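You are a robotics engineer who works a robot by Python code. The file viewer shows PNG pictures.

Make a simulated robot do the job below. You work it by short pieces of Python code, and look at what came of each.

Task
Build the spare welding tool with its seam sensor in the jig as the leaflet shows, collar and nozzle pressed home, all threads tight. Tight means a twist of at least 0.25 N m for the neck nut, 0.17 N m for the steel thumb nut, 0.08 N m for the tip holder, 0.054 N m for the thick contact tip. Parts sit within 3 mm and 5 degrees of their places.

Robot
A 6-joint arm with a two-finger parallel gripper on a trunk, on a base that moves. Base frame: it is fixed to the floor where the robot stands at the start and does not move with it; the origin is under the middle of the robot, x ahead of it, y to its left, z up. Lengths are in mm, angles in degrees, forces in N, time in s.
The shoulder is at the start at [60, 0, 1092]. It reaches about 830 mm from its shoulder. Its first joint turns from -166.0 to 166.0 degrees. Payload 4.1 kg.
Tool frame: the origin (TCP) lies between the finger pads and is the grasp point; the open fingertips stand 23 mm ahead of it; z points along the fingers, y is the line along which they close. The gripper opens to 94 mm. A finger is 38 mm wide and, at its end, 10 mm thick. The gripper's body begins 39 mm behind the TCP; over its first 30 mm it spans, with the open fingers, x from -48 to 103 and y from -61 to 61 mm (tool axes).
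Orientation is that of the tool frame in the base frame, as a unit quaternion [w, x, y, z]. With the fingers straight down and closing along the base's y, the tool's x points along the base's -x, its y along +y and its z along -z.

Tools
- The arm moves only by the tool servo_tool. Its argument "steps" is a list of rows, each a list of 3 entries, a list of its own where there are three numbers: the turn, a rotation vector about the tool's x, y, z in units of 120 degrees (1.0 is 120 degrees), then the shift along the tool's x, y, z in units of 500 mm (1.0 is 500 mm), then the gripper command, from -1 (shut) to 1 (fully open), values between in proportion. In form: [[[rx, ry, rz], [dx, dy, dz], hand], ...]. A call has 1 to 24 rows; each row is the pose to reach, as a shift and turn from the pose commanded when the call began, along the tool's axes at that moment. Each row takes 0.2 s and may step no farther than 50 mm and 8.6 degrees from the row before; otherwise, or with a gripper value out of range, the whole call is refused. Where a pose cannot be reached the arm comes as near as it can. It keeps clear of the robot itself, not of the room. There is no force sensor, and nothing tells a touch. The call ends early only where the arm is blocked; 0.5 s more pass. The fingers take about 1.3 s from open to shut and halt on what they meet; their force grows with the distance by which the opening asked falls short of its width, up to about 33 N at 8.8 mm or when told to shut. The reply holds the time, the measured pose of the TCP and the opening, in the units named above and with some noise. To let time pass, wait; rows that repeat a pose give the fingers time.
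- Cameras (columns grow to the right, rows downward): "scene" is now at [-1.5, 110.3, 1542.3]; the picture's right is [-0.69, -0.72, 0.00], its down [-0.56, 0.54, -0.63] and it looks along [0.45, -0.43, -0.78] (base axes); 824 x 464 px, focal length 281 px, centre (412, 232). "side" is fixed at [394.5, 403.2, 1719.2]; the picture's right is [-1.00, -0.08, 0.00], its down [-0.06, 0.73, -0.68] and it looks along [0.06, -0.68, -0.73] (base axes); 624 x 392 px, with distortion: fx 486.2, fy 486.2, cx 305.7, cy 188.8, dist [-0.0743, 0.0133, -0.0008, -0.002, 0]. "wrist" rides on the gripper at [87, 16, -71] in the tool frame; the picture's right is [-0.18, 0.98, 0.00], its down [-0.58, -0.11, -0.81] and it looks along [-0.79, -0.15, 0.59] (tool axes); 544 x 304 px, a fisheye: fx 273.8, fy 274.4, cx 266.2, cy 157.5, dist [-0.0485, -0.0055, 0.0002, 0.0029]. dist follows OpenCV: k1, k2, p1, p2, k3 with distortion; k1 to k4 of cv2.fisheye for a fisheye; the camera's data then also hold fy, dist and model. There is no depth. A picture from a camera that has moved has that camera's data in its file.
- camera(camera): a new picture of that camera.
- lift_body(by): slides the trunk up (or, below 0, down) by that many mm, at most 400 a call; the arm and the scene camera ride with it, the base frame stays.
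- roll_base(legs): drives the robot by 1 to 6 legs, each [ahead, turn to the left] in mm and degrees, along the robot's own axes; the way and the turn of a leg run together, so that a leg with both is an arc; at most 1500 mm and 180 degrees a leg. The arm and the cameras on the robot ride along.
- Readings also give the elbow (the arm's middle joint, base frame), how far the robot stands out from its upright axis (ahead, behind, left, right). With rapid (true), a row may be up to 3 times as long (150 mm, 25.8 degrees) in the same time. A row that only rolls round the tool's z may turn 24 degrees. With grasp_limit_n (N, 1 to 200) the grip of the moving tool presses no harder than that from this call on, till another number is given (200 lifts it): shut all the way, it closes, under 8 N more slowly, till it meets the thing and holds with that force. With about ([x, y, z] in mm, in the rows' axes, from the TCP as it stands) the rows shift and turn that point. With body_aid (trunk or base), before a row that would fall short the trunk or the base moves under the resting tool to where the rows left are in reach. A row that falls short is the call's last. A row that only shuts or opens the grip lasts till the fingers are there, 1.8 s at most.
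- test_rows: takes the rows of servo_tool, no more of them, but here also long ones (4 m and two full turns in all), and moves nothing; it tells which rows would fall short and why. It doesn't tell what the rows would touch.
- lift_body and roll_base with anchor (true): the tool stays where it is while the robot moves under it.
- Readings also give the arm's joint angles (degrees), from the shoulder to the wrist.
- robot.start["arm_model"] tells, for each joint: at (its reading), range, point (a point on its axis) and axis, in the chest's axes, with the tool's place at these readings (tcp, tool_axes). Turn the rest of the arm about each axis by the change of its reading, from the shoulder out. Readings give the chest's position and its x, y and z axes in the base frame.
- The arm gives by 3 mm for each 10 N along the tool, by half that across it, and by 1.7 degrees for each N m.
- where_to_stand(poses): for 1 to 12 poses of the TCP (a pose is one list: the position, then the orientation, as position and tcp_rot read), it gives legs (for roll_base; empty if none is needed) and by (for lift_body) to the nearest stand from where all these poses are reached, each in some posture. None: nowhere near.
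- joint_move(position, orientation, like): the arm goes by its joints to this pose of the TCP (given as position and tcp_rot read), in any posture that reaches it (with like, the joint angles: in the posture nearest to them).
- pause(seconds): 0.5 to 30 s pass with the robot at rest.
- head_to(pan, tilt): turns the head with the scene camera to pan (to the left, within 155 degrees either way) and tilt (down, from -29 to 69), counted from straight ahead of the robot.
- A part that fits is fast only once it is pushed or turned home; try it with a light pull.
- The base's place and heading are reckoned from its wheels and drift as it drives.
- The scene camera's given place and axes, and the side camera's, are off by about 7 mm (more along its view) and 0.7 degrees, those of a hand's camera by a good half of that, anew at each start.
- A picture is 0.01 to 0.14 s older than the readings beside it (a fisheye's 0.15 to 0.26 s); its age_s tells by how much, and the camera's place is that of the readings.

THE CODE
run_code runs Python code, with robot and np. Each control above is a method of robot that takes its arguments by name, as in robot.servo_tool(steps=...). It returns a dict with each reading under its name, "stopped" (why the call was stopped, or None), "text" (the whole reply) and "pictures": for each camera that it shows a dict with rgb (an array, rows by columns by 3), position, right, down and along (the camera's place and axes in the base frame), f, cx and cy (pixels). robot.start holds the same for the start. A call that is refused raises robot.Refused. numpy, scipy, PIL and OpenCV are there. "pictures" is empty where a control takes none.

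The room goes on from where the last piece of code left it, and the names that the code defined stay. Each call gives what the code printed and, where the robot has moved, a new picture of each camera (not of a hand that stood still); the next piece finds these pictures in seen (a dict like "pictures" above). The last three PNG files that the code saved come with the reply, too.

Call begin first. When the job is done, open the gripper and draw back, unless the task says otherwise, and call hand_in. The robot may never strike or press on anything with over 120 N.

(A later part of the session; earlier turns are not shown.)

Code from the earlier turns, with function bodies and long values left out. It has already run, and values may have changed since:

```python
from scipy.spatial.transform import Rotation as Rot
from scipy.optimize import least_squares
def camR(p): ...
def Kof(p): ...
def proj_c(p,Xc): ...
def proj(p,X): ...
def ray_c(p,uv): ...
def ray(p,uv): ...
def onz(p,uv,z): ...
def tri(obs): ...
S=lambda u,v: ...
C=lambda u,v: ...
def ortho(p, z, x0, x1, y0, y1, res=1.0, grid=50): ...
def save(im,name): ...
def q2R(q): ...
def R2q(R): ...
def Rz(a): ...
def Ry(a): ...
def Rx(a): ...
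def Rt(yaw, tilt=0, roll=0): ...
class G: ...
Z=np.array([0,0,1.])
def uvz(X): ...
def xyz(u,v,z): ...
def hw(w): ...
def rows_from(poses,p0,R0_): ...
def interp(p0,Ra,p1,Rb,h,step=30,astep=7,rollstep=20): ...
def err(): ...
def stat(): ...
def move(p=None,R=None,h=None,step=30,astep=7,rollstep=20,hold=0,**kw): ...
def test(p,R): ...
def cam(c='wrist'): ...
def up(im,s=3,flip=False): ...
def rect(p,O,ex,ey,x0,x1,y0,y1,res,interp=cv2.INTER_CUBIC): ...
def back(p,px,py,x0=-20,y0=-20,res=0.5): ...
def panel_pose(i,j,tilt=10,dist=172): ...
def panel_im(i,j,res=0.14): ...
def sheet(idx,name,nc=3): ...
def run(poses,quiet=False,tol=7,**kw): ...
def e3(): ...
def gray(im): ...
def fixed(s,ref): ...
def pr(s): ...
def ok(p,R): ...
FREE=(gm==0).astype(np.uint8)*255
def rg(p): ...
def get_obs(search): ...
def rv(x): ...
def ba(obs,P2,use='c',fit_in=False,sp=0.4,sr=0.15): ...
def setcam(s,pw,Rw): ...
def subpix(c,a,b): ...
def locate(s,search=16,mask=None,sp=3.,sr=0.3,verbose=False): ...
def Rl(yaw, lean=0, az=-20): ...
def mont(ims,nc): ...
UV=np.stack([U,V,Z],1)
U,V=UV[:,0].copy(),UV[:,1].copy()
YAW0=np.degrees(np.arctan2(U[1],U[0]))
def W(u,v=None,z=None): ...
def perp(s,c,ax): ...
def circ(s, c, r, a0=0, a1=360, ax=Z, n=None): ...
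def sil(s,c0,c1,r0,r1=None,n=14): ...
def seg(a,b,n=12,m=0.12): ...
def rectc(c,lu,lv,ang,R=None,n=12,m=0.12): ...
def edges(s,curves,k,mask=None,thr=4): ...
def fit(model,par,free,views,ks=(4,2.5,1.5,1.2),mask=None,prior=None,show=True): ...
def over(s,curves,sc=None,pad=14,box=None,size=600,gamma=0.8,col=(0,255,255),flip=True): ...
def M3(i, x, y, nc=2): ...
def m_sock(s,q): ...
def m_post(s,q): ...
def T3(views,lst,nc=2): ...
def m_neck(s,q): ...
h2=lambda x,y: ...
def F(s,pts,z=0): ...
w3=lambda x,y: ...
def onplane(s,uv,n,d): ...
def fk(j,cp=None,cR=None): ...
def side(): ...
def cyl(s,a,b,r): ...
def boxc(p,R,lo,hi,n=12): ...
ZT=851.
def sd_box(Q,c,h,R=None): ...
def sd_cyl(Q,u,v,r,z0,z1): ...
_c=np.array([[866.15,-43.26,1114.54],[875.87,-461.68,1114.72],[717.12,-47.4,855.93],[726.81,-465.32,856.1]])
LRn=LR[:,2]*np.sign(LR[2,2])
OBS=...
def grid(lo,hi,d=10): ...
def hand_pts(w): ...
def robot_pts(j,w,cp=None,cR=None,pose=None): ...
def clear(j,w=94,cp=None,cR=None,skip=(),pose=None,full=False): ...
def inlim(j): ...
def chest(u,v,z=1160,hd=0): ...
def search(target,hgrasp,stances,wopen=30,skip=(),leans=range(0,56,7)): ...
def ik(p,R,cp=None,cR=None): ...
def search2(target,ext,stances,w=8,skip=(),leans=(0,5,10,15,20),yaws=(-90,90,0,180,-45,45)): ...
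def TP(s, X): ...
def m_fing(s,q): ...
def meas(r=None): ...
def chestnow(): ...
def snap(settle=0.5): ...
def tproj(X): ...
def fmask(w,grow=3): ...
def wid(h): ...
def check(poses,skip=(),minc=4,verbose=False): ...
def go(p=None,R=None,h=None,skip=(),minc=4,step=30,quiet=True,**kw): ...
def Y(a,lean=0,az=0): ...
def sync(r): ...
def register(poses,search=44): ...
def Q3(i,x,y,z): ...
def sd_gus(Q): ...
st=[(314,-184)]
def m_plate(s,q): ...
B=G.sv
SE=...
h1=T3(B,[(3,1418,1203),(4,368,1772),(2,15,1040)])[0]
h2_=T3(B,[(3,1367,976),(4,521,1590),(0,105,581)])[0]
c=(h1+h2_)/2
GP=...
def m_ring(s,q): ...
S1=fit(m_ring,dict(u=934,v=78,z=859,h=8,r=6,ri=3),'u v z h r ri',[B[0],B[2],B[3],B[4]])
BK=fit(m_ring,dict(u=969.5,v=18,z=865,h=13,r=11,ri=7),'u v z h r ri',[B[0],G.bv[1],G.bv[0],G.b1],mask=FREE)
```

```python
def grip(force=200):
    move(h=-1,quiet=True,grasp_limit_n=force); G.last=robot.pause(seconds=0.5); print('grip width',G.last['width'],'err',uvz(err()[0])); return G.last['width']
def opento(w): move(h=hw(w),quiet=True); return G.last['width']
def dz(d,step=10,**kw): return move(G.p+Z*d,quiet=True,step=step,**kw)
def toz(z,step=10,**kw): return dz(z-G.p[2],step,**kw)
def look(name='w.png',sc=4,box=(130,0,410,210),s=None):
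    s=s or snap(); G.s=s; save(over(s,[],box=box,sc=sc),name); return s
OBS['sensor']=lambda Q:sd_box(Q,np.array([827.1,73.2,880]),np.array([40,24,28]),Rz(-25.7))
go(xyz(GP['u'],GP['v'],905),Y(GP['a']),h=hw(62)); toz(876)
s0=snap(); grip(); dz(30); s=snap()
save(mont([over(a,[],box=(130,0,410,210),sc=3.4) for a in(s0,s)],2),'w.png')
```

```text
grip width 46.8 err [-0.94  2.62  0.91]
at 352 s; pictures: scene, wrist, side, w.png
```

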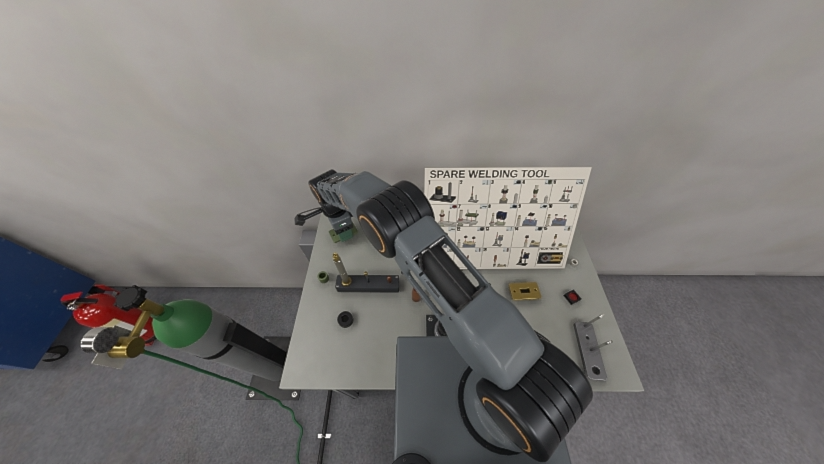

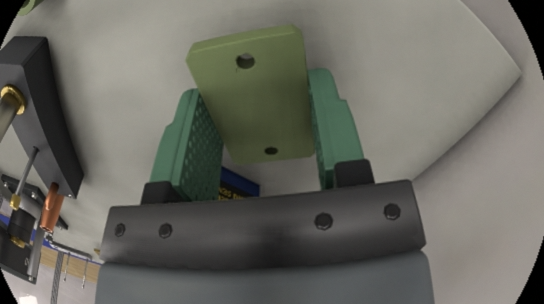

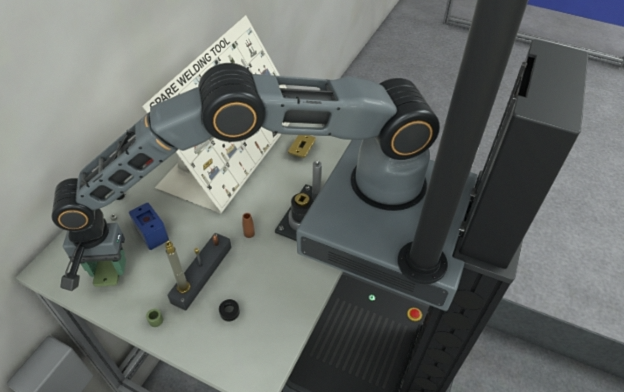

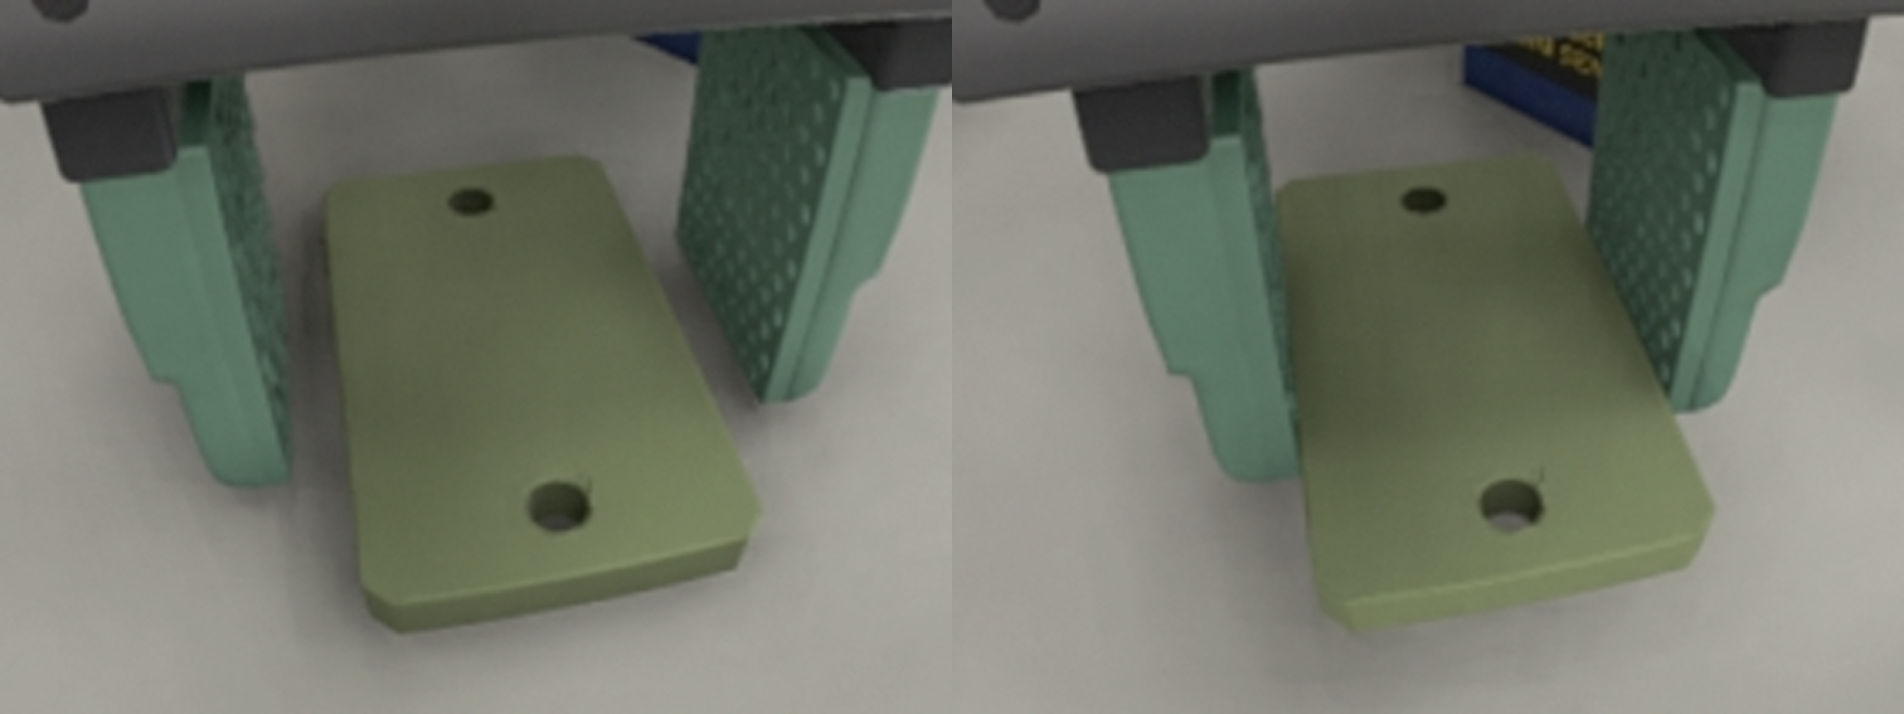

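```python
G.held=grid((-40,-24,17),(40,24,24),12)
go(G.p+Z*190); go(xyz(555,238,1090),Y(-90)); go(xyz(555,238,890)); toz(875.8,5); opento(62); G.held=None
dz(40); s0=snap(); go(xyz(555,238,1090))
go(xyz(SE['u'],SE['v'],1090),Y(SE['a']),h=hw(66)); go(xyz(SE['u'],SE['v'],945)); toz(897); grip(); dz(30); s1=snap()
del OBS['sensor']; G.held=grid((-40,-24,-12),(40,24,46),12)
go(xyz(800,90,1100)); go(xyz(572,75,1100),Y(-70)); go(xyz(572,75,1000),Y(-90)); go(xyz(572,75,912)); toz(896.8,5); opento(66); G.held=None; dz(70); s2=snap()
OBS['sensor']=lambda Q:sd_box(Q,np.array([572,75,880]),np.array([24,40,28])); OBS['gplate']=lambda Q:sd_box(Q,np.array([555,238,854]),np.array([24,40,4]))
save(mont([over(a,[],box=(130,0,410,210),sc=2.3) for a in(s0,s1,s2)],3),'w.png')
```

```text
grip width 47.9 err [0.71 0.7  2.71]
at 382 s; pictures: scene, wrist, side, w.png
```

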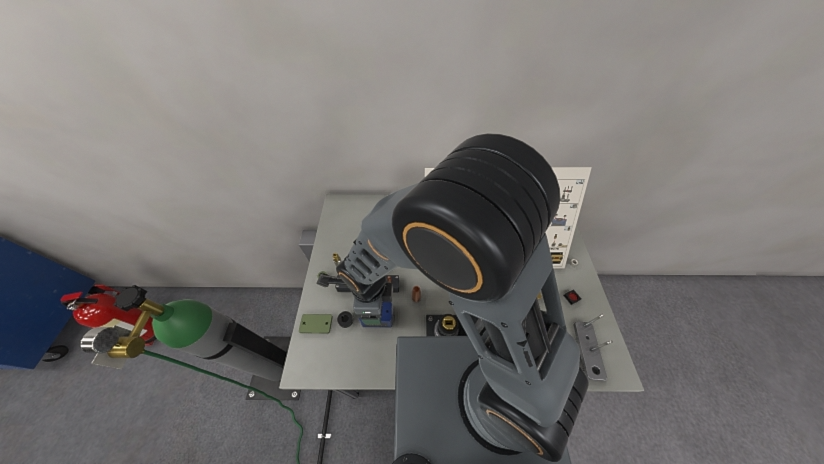

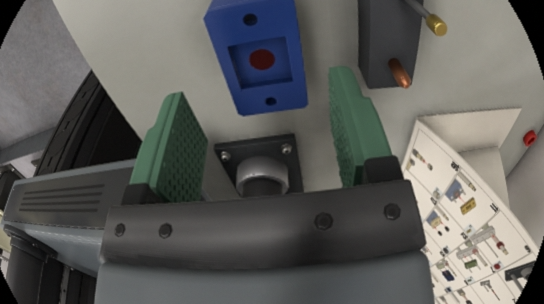

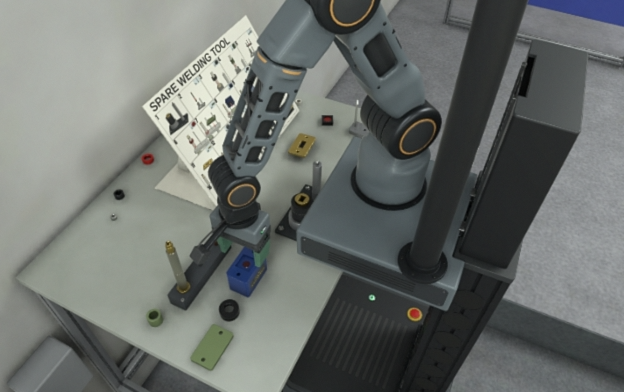

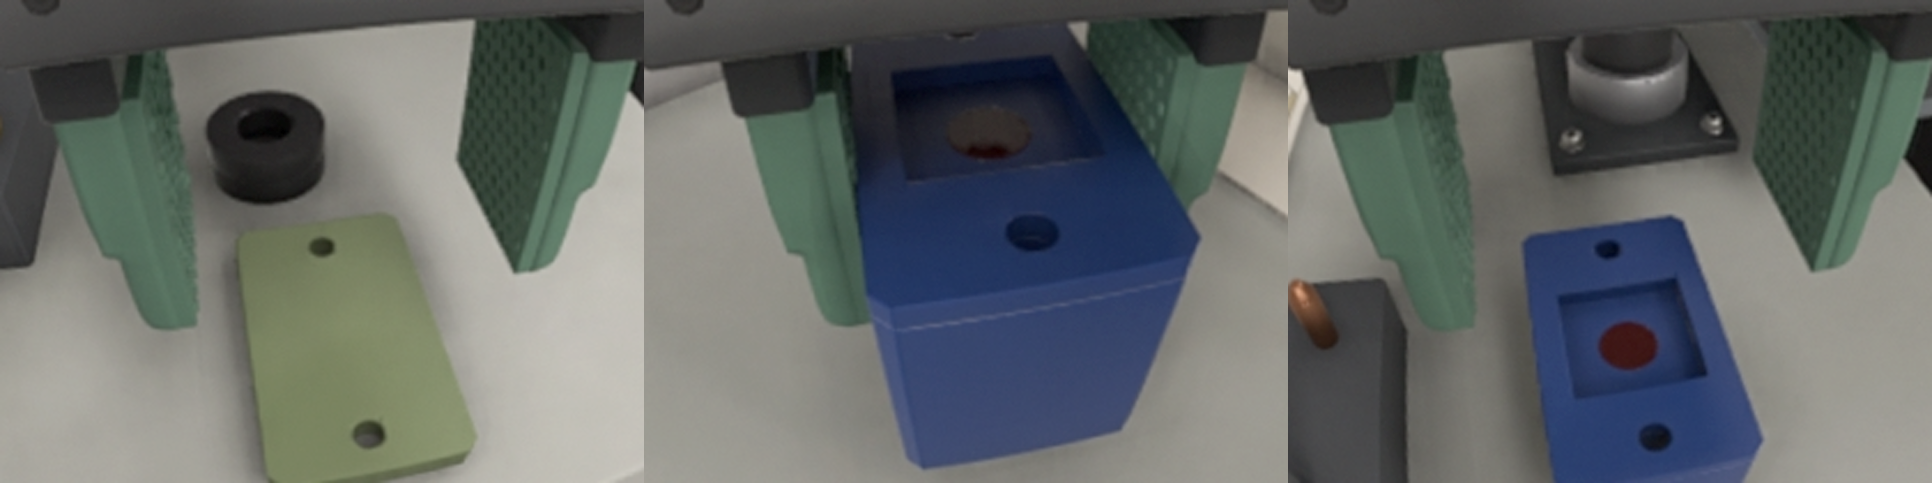

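```python
go(xyz(572,75,1090)); go(xyz(800,78,1090),Y(0),h=hw(32)); go(xyz(925,78,1000)); print(go(xyz(933,78,900)))
s=snap(); q=fit(m_ring,dict(u=933,v=78,z=860,h=8.5,r=6,ri=3.2),'u v',[s],ks=(3,2,1.5))
save(over(s,m_ring(s,q),pad=40,size=900),'w.png'); S1=q
for a in search((969.3,17.2),1.5,[(314,-184)],leans=(7,10,14,18,22,28))[:12]: print(a)
```

```text
(26.0, 'table', 'hand', array([933.,  78., 900.]))
u=933.67(0.07) v=77.60(0.08) | n 47/71 med 0.58 px
((14.1, 'leaflet', 'forearm'), (314, -184), 28, -10, 0, 69, 33)
((6.6, 'wall', 'hand'), (314, -184), 22, -10, 0, 64, 46)
((6.4, 'wall', 'hand'), (314, -184), 28, -20, 0, 66, 33)
((3.3, 'leaflet', 'forearm'), (314, -184), 28, 0, 0, 72, 33)
((2.8, 'wall', 'hand'), (314, -184), 18, -10, 0, 60, 54)
((1.3, 'wall', 'hand'), (314, -184), 28, -50, 180, 51, 43)
((-0.5, 'wall', 'hand'), (314, -184), 28, -40, 180, 57, 43)
((-0.8, 'leaflet', 'forearm'), (314, -184), 22, 0, 0, 65, 46)
((-1.0, 'wall', 'hand'), (314, -184), 28, -30, 0, 62, 33)
((-1.1, 'leaflet', 'forearm'), (314, -184), 14, -10, 0, 56, 59)
((-1.9, 'wall', 'hand'), (314, -184), 22, -20, 0, 61, 46)
((-2.5, 'wall', 'hand'), (314, -184), 28, -60, 180, 43, 43)
at 390 s; pictures: scene, wrist, side, w.png
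```

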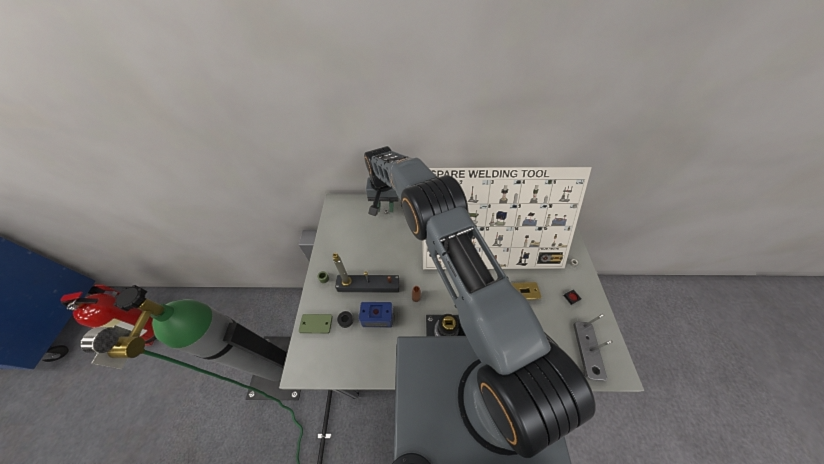

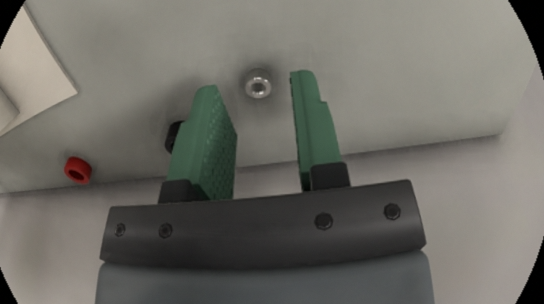

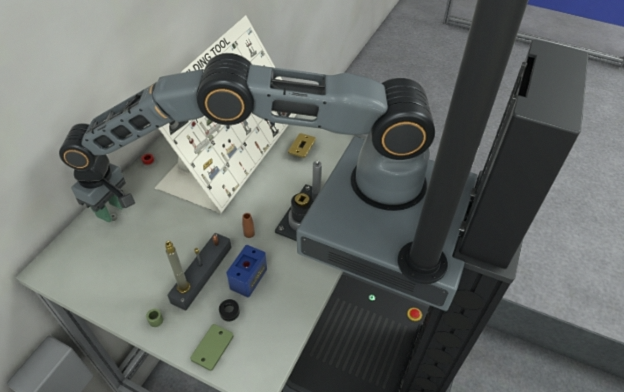

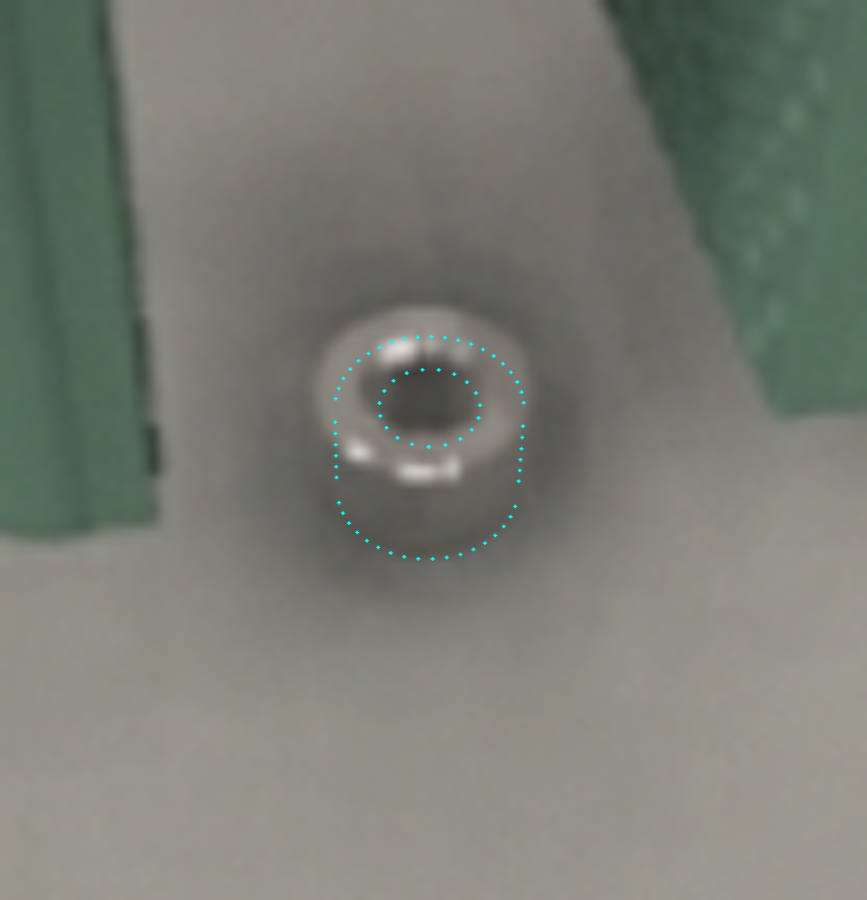

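```python
move(xyz(934.5,78,876),step=8,quiet=True); grip(); dz(25); s0=snap()
go(xyz(900,78,1000)); go(xyz(780,78,1090)); go(xyz(450,110,1090)); print(go(xyz(450,110,890))); toz(875.8,5); opento(30); dz(30); s1=snap()
save(mont([over(a,[],box=(170,20,370,190),sc=4.5) for a in(s0,s1)],2),'w.png')
```

```text
grip width 12.5 err [0.79 0.24 0.31]
(16.0, 'table', 'hand', array([450., 110., 890.]))
at 404 s; pictures: scene, wrist, side, w.png
```

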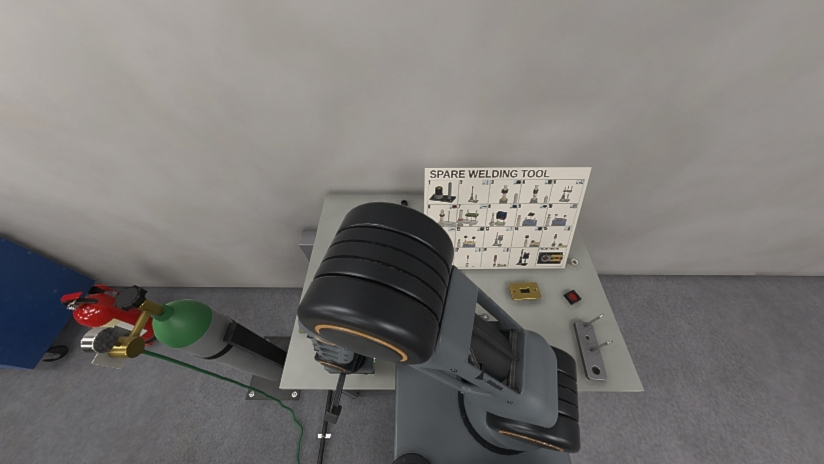

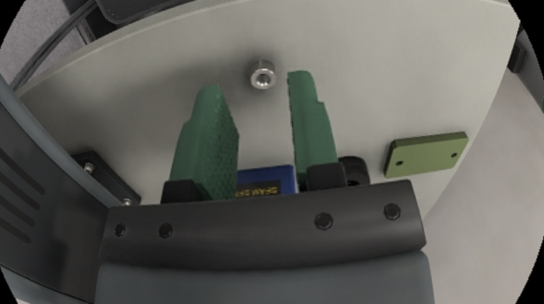

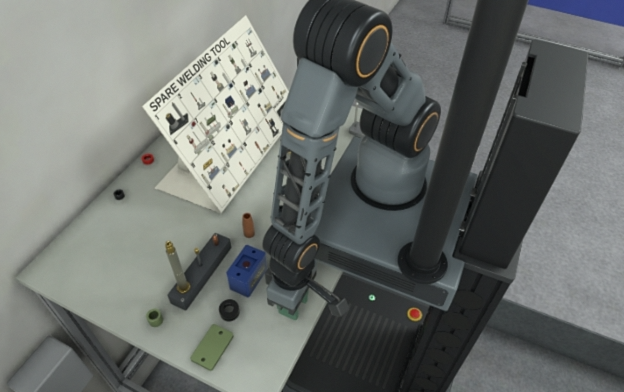

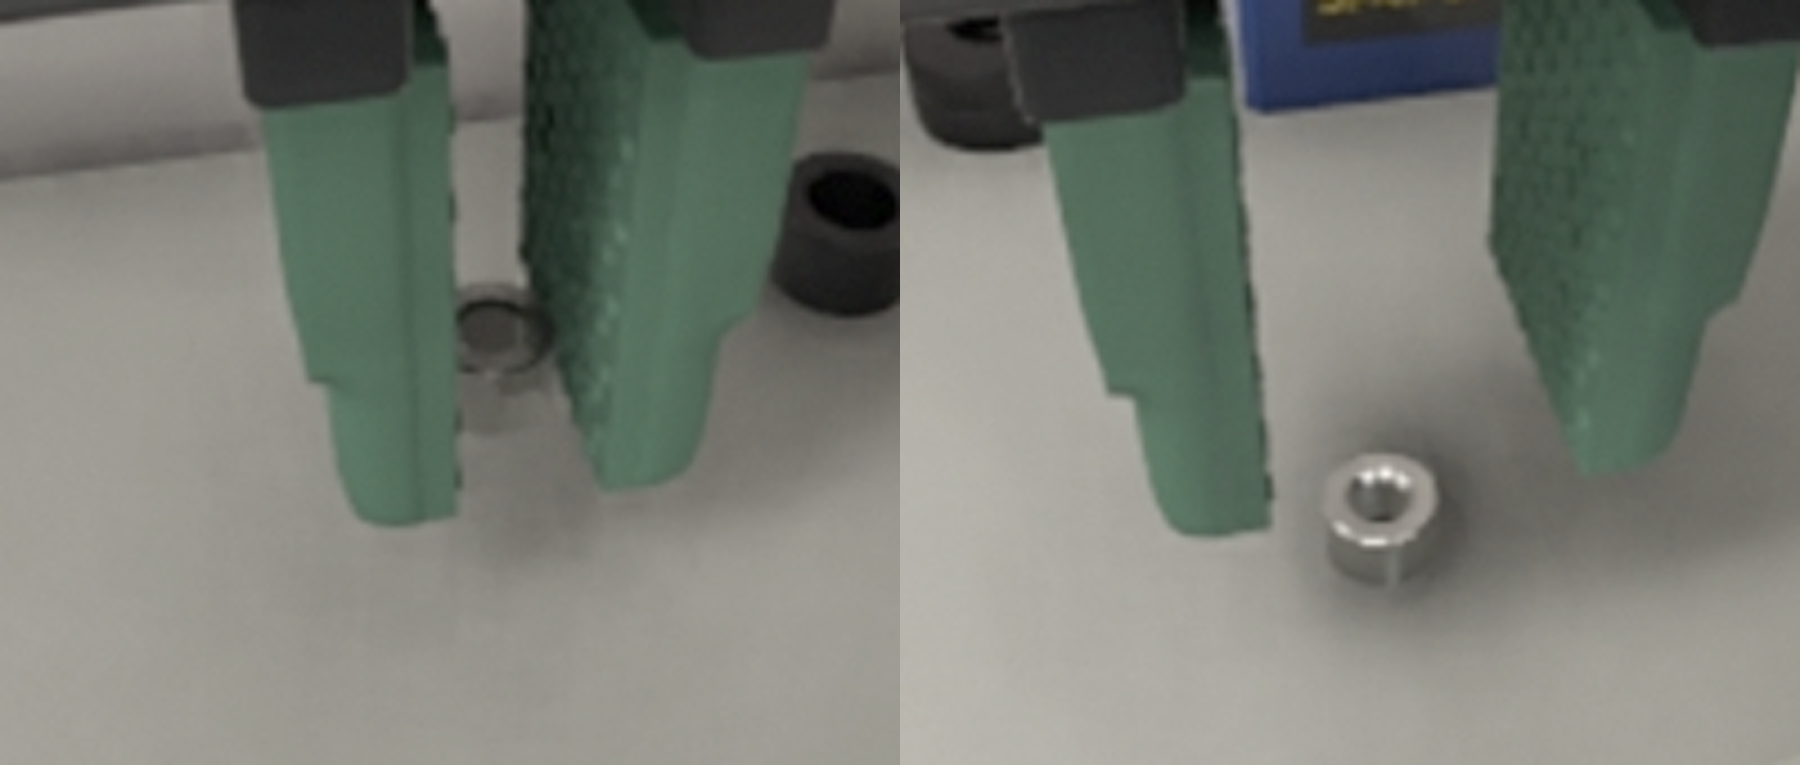

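```python
def leanpose(u,v,lean,az,flip=0,hg=1.5,fwd=5):
    R=Y(az+flip,lean,az); low=np.array([19. if flip==0 else -19.,0,23]); d=Rz(YAW0+az)[:,0]
    return xyz(u,v,ZT+0.5+hg)-d*fwd-R@low,R
go(xyz(450,110,1090)); go(xyz(800,70,1090),Y(0),h=hw(38))
p,R=leanpose(969.3,17.2,28,-12); print(uvz(p))
pre=p-R[:,2]*45
print(go(xyz(860,80,1000),Y(-12,15,-12))); print(go(pre+V*25+Z*10,R)); print(go(pre,R))
s=snap(); q=fit(m_ring,dict(u=969.3,v=17.2,z=864,h=13,r=11.5,ri=7.5),'u v',[s],ks=(4,2,1.5)); BK=q
save(over(s,m_ring(s,q),pad=40,size=800),'w.png')
p,R=leanpose(q['u'],q['v'],28,-12); print(check(interp(G.p,G.R,p,R,G.h,5),skip=('table',)))
```

```text
[970.26  17.   882.23]
(52.4, 'leaflet', 'hand', array([ 818.,   73., 1063.]))
(38.8, 'wall', 'hand', array([949.59,  46.39, 931.96]))
(32.8, 'leaflet', 'forearm', array([949.59,  21.39, 921.96]))
u=969.32(0.12) v=18.32(0.07) | n 71/71 med 0.29 px
(18.2, 'wall', 'hand', array([970.28,  18.12, 882.23]))
at 413 s; pictures: scene, wrist, side, w.png
```

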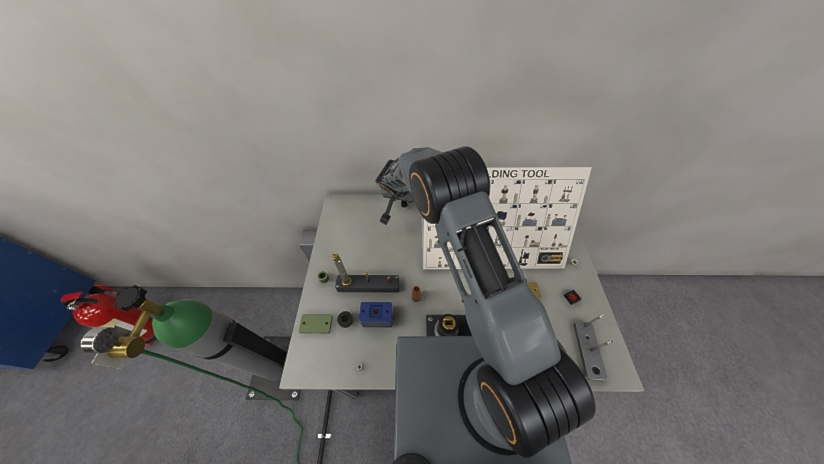

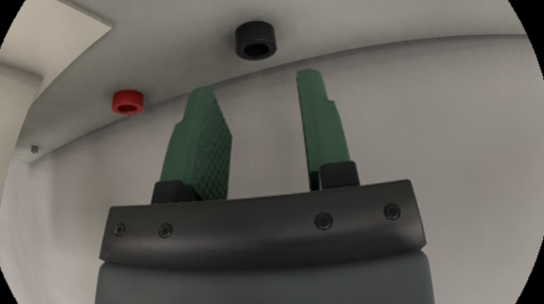

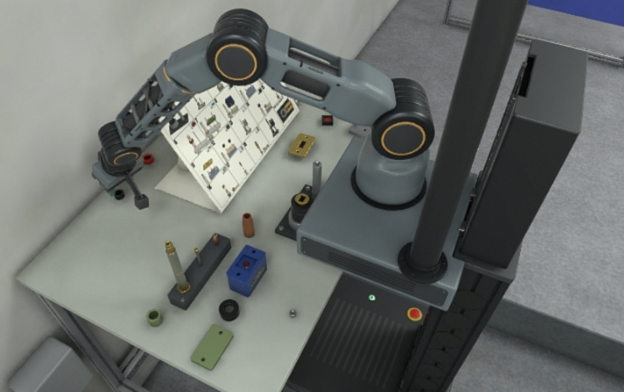

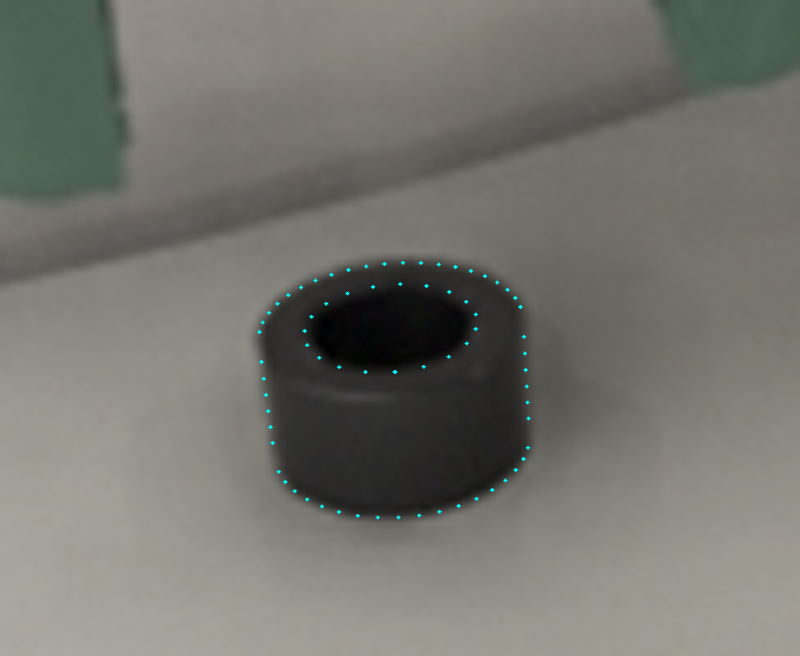

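```python
move(p,R,step=8,quiet=True); s0=snap(); grip(); move(G.p+Z*20-U*8+V*4,step=8,quiet=True); s1=snap()
save(mont([over(a,[],box=(170,10,370,180),sc=4.5) for a in(s0,s1)],2),'w.png')
```

```text
grip width 22.9 err [-0.6   3.06  0.28]
at 418 s; pictures: scene, wrist, side, w.png
```

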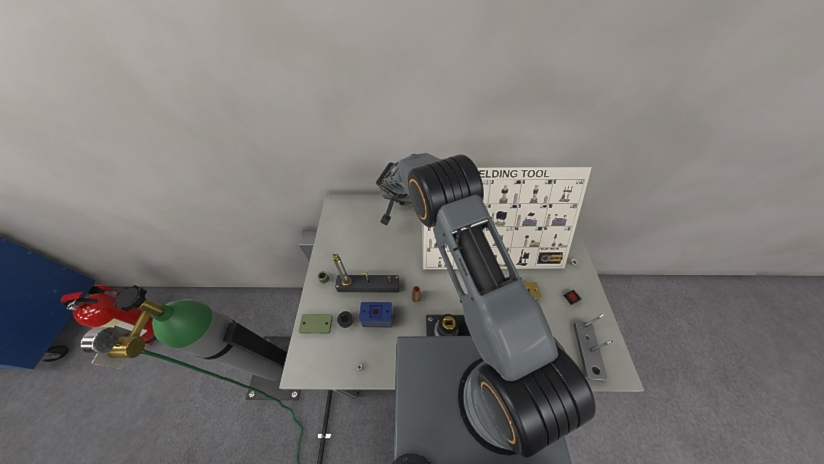

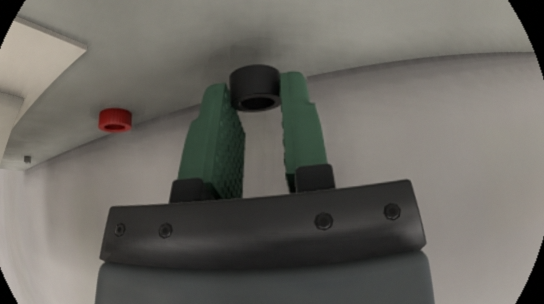

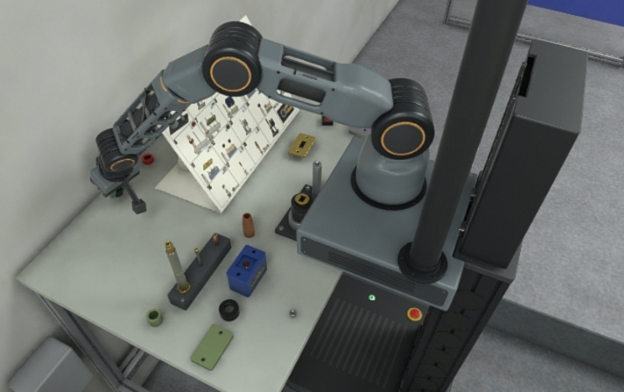

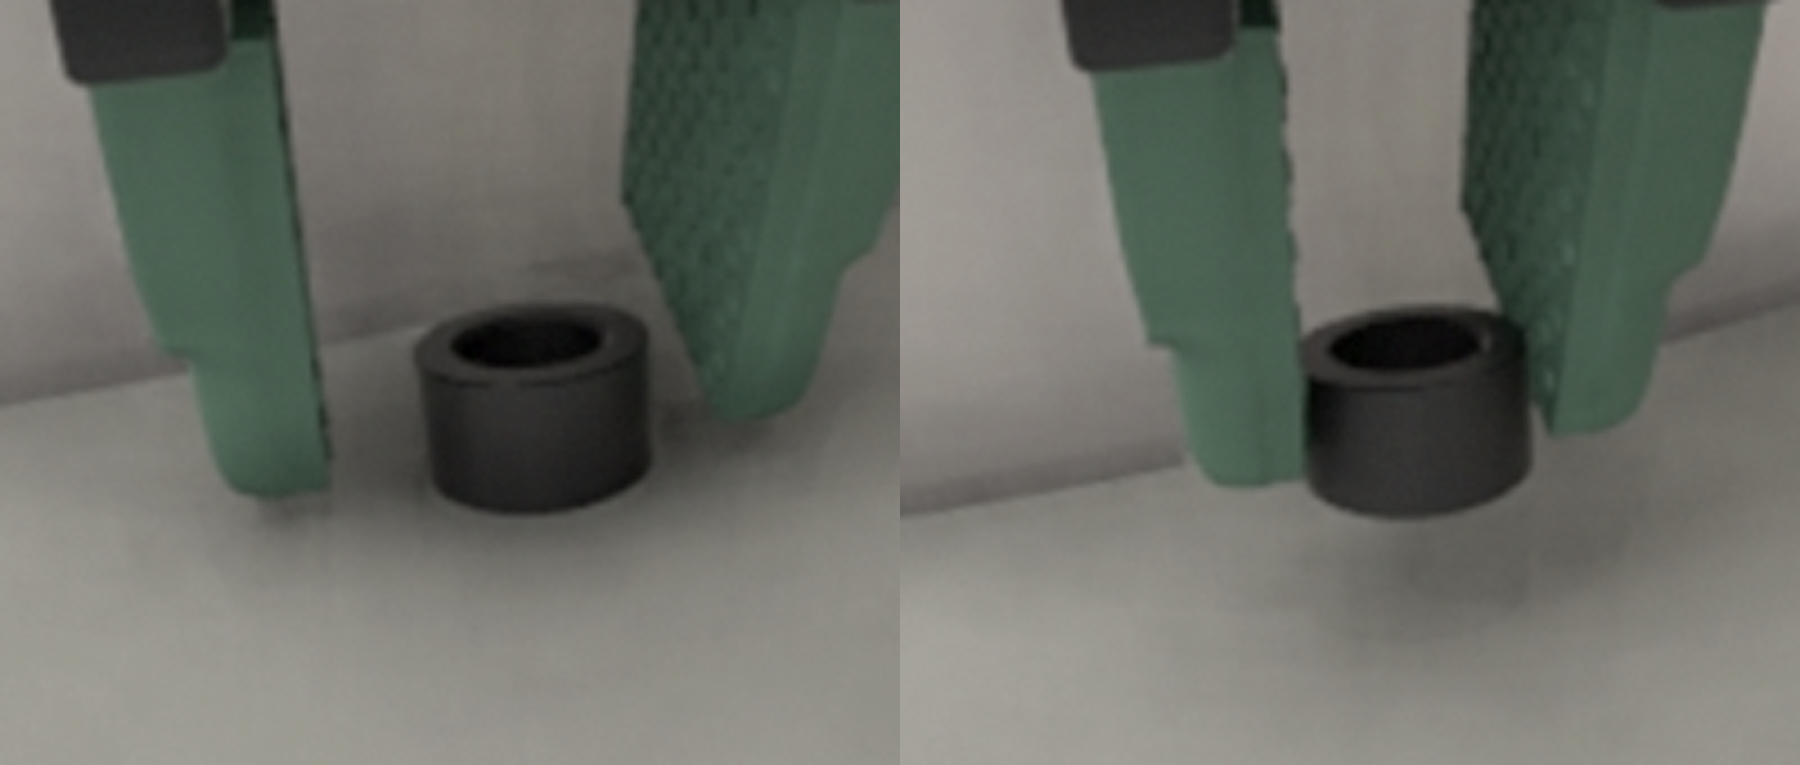

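```python
go(xyz(900,80,960)); go(xyz(820,70,1100))
p,R=leanpose(455,230,28,0); print(go(xyz(560,170,1100),Y(0,20,0))); print(go(p+Z*100,R)); print(go(p+Z*12)); move(p-Z*0.3,step=4,quiet=True); opento(38); dz(30); s1=snap()
save(over(s1,[],box=(170,0,370,170),sc=4),'w.png')
def rebase(t0,apply=True,show=True):
    L=[l for l in G.log if l[0]>t0]
    A=np.array([l[1] for l in L]); Bm=np.array([G.DR@np.array(l[3])+G.Dt for l in L]); dR=np.array([Rot.from_matrix(G.DR@q2R(l[4])@l[2].T).as_rotvec(degrees=True) for l in L]); c=A.mean(0)
    f=lambda x:np.concatenate([(((A-c)@rv(x[3:]).T+c+x[:3]-Bm)/0.8).ravel(),((dR-x[3:])/0.15).ravel()])
    r=least_squares(f,np.zeros(6),loss='soft_l1'); x=r.x; res=r.fun[:3*len(L)].reshape(-1,3)*0.8
    if show: print('rebase n',len(L),'shift',uvz(x[:3]),'rot',x[3:],'res sd',(res@UV).std(0))
    if apply:
        Q=rv(x[3:]); G.p=Q@(G.p-c)+c+x[:3]; G.R=Q@G.R
        G.log=[(l[0],Q@(l[1]-c)+c+x[:3],Q@l[2])+tuple(l[3:]) if l[0]>t0 else l for l in G.log]
    return np.hstack([A@UV,-res@UV])
G.t0=318; print(rebase(G.t0)[::2])
```

```text
(44.3, 'neck', 'hand', array([ 668.33,  128.33, 1100.  ]))
(90.2, 'neck', 'hand', array([ 553.07,  174.  , 1092.15]))
(14.0, 'table', 'hand', array([455.98, 230.  , 894.23]))
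rebase n 65 shift [-0.33  1.45  0.93] rot [0.1  0.01 0.08] res sd [0.81 1.11 0.91]
[[ 915.   -220.   1200.      2.08   -0.06   -1.  ]
 [ 915.   -260.   1200.     -0.04   -2.76    0.46]
 [ 860.    -60.   1220.     -0.95    0.19   -0.18]
 [ 810.     84.    980.     -0.94   -0.78   -0.84]
 [ 825.     75.    980.     -0.64    0.38   -0.81]
 [ 825.    205.    930.      1.97   -0.52    0.79]
 [ 830.08  201.42  905.     -0.06   -0.03   -1.4 ]
 [ 830.08  201.42  876.     -0.38    0.87   -0.1 ]
 [ 830.08  201.42 1096.      0.9    -0.72   -0.6 ]
 [ 555.    238.    890.      0.42    2.07   -1.36]
 [ 555.    238.    875.8    -0.03    1.56    0.64]
 [ 555.    238.   1090.      0.33   -1.86   -0.36]
 [ 827.14   73.18  945.     -1.45   -0.26    0.19]
 [ 827.14   73.18  897.      1.07   -1.02    1.89]
 [ 800.     90.   1100.     -0.81   -0.48    0.75]
 [ 572.     75.   1000.      0.4     1.71   -0.6 ]
 [ 572.     75.    896.8     0.26    1.58    1.2 ]
 [ 572.     75.    966.8    -0.51    0.15   -0.1 ]
 [ 800.     78.   1090.     -0.04    0.62    0.56]
 [ 933.     78.    900.      1.28    0.11    0.56]
 [ 934.5    78.    876.      1.17   -1.66   -0.44]
 [ 900.     78.   1000.      0.03    0.27   -0.46]
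 [ 450.    110.   1090.      0.49   -0.99    0.26]
 [ 450.    110.    875.8    -0.37    1.19   -0.34]
 [ 450.    110.    905.8    -0.73   -2.51   -0.54]
 [ 800.     70.   1090.      0.47    0.5     0.48]
 [ 949.59   46.39  931.96   -0.37    0.29   -0.14]
 [ 970.28   18.12  882.23   -0.14    0.65   -0.45]
 [ 962.28   22.12  902.23   -0.64    0.4    -0.36]
 [ 820.     70.   1100.     -0.73    0.02    0.19]
 [ 455.98  230.    982.23    1.76    0.65   -1.15]
 [ 455.98  230.    881.93    0.11   -0.03    1.45]
 [ 455.98  230.    911.93    0.35   -0.42    0.55]]
at 429 s; pictures: scene, wrist, side, w.png
```

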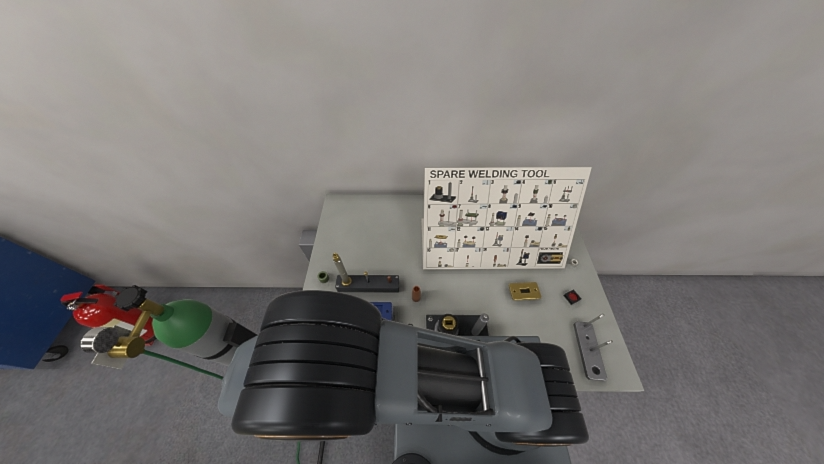

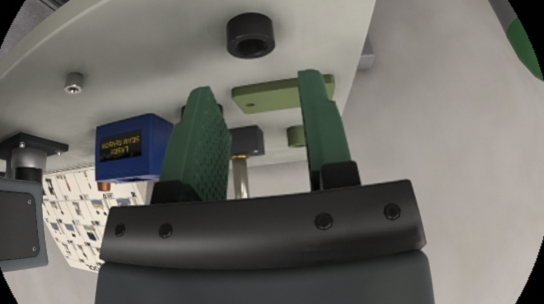

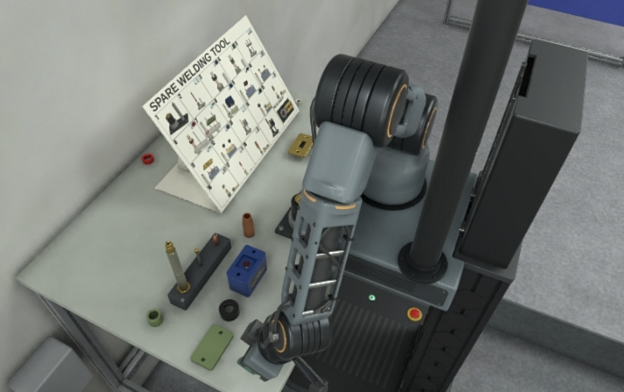

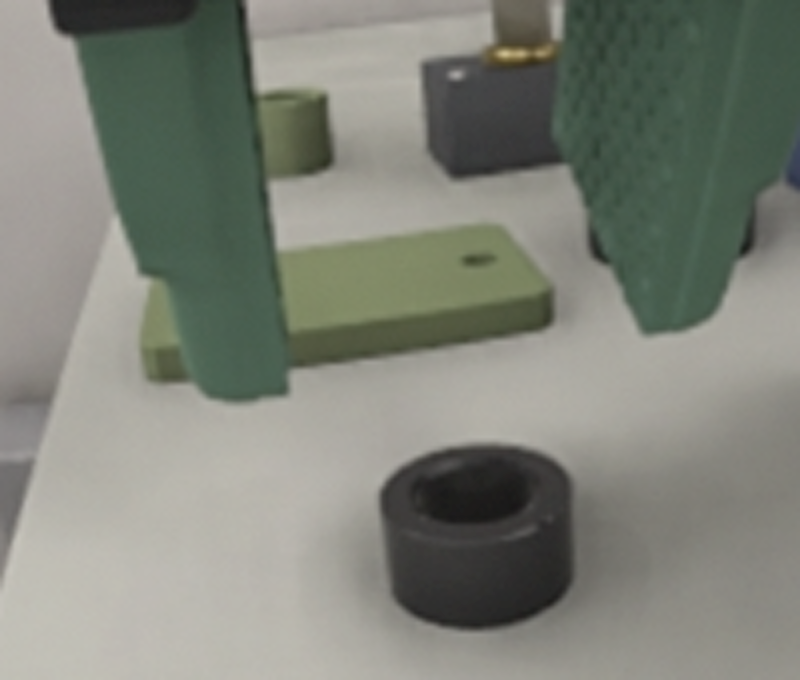

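```python
go(xyz(456,230,1000)); go(xyz(560,100,1130),Y(0),h=1); go(xyz(680,-200,1130)); go(xyz(680,-480,1080),Y(0))
G.hv=[]
for u,v,z,yaw,lean,az in [(700,-520,980,0,0,0),(740,-570,960,50,0,0),(850,-570,970,30,15,30)]:
    print(go(xyz(u,v,z),Y(yaw,lean,az),h=hw(70))); G.hv.append(snap())
save(mont([up(s['rgb'][:210,110:420],3,True) for s in G.hv],2),'w.png')
print('white'); [print('  ',a) for a in search((745,-498),1.5,[(314,-184)],leans=(0,7,14,21,28),wopen=34)[:14]]
print('holder'); [print('  ',a) for a in search((924,-509),4,[(314,-184)],skip=('holder',),leans=(21,28,35,42),wopen=30)[:12]]
```

```text
(56.1, 'leaflet', 'hand', array([ 700., -520.,  980.]))
(56.8, 'leaflet', 'hand', array([ 704.44, -525.56,  977.78]))
(32.8, 'leaflet', 'hand', array([ 817., -570.,  967.]))
white
   ((8.0, 'leaflet', 'hand'), (314, -184), 28, 100, 180, 74, 43)
   ((5.1, 'leaflet', 'hand'), (314, -184), 28, 90, 180, 77, 43)
   ((3.9, 'leaflet', 'hand'), (314, -184), 21, 100, 180, 81, 49)
   ((3.0, 'leaflet', 'hand'), (314, -184), 21, 90, 180, 83, 49)
   ((2.9, 'leaflet', 'hand'), (314, -184), 28, 90, 0, 77, 33)
   ((2.5, 'leaflet', 'hand'), (314, -184), 14, 100, 180, 86, 55)
   ((1.0, 'leaflet', 'hand'), (314, -184), 14, 90, 180, 87, 55)
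   ((1.0, 'leaflet', 'hand'), (314, -184), 28, 0, 180, 106, 43)
   ((-0.0, 'leaflet', 'hand'), (314, -184), 14, 0, 180, 100, 55)
   ((-0.2, 'leaflet', 'hand'), (314, -184), 7, 100, 180, 90, 60)
   ((-0.2, 'leaflet', 'hand'), (314, -184), 28, 80, 0, 80, 33)
   ((-0.2, 'leaflet', 'hand'), (314, -184), 28, 80, 180, 80, 43)
   ((-0.8, 'leaflet', 'hand'), (314, -184), 7, 90, 180, 90, 60)
   ((-0.9, 'leaflet', 'hand'), (314, -184), 28, 10, 0, 104, 33)
holder
   ((20.6, 'stand', 'hand'), (314, -184), 42, 50, 180, 29, 31)
   ((19.9, 'stand', 'hand'), (314, -184), 42, 40, 180, 46, 31)
   ((19.8, 'stand', 'hand'), (314, -184), 42, 10, 180, 71, 31)
   ((19.7, 'stand', 'hand'), (314, -184), 42, 20, 180, 64, 31)
   ((19.6, 'stand', 'hand'), (314, -184), 35, 20, 0, 61, 21)
   ((19.6, 'stand', 'hand'), (314, -184), 35, 20, 180, 61, 38)
   ((19.6, 'stand', 'hand'), (314, -184), 42, 30, 180, 56, 31)
   ((19.0, 'stand', 'hand'), (314, -184), 35, 30, 0, 54, 21)
   ((19.0, 'stand', 'hand'), (314, -184), 35, 30, 180, 54, 38)
   ((18.4, 'stand', 'hand'), (314, -184), 28, 30, 0, 51, 36)
   ((18.4, 'stand', 'hand'), (314, -184), 28, 30, 180, 51, 45)
   ((18.4, 'stand', 'hand'), (314, -184), 35, 40, 0, 45, 21)
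at 443 s; pictures: scene, wrist, side, w.png
```

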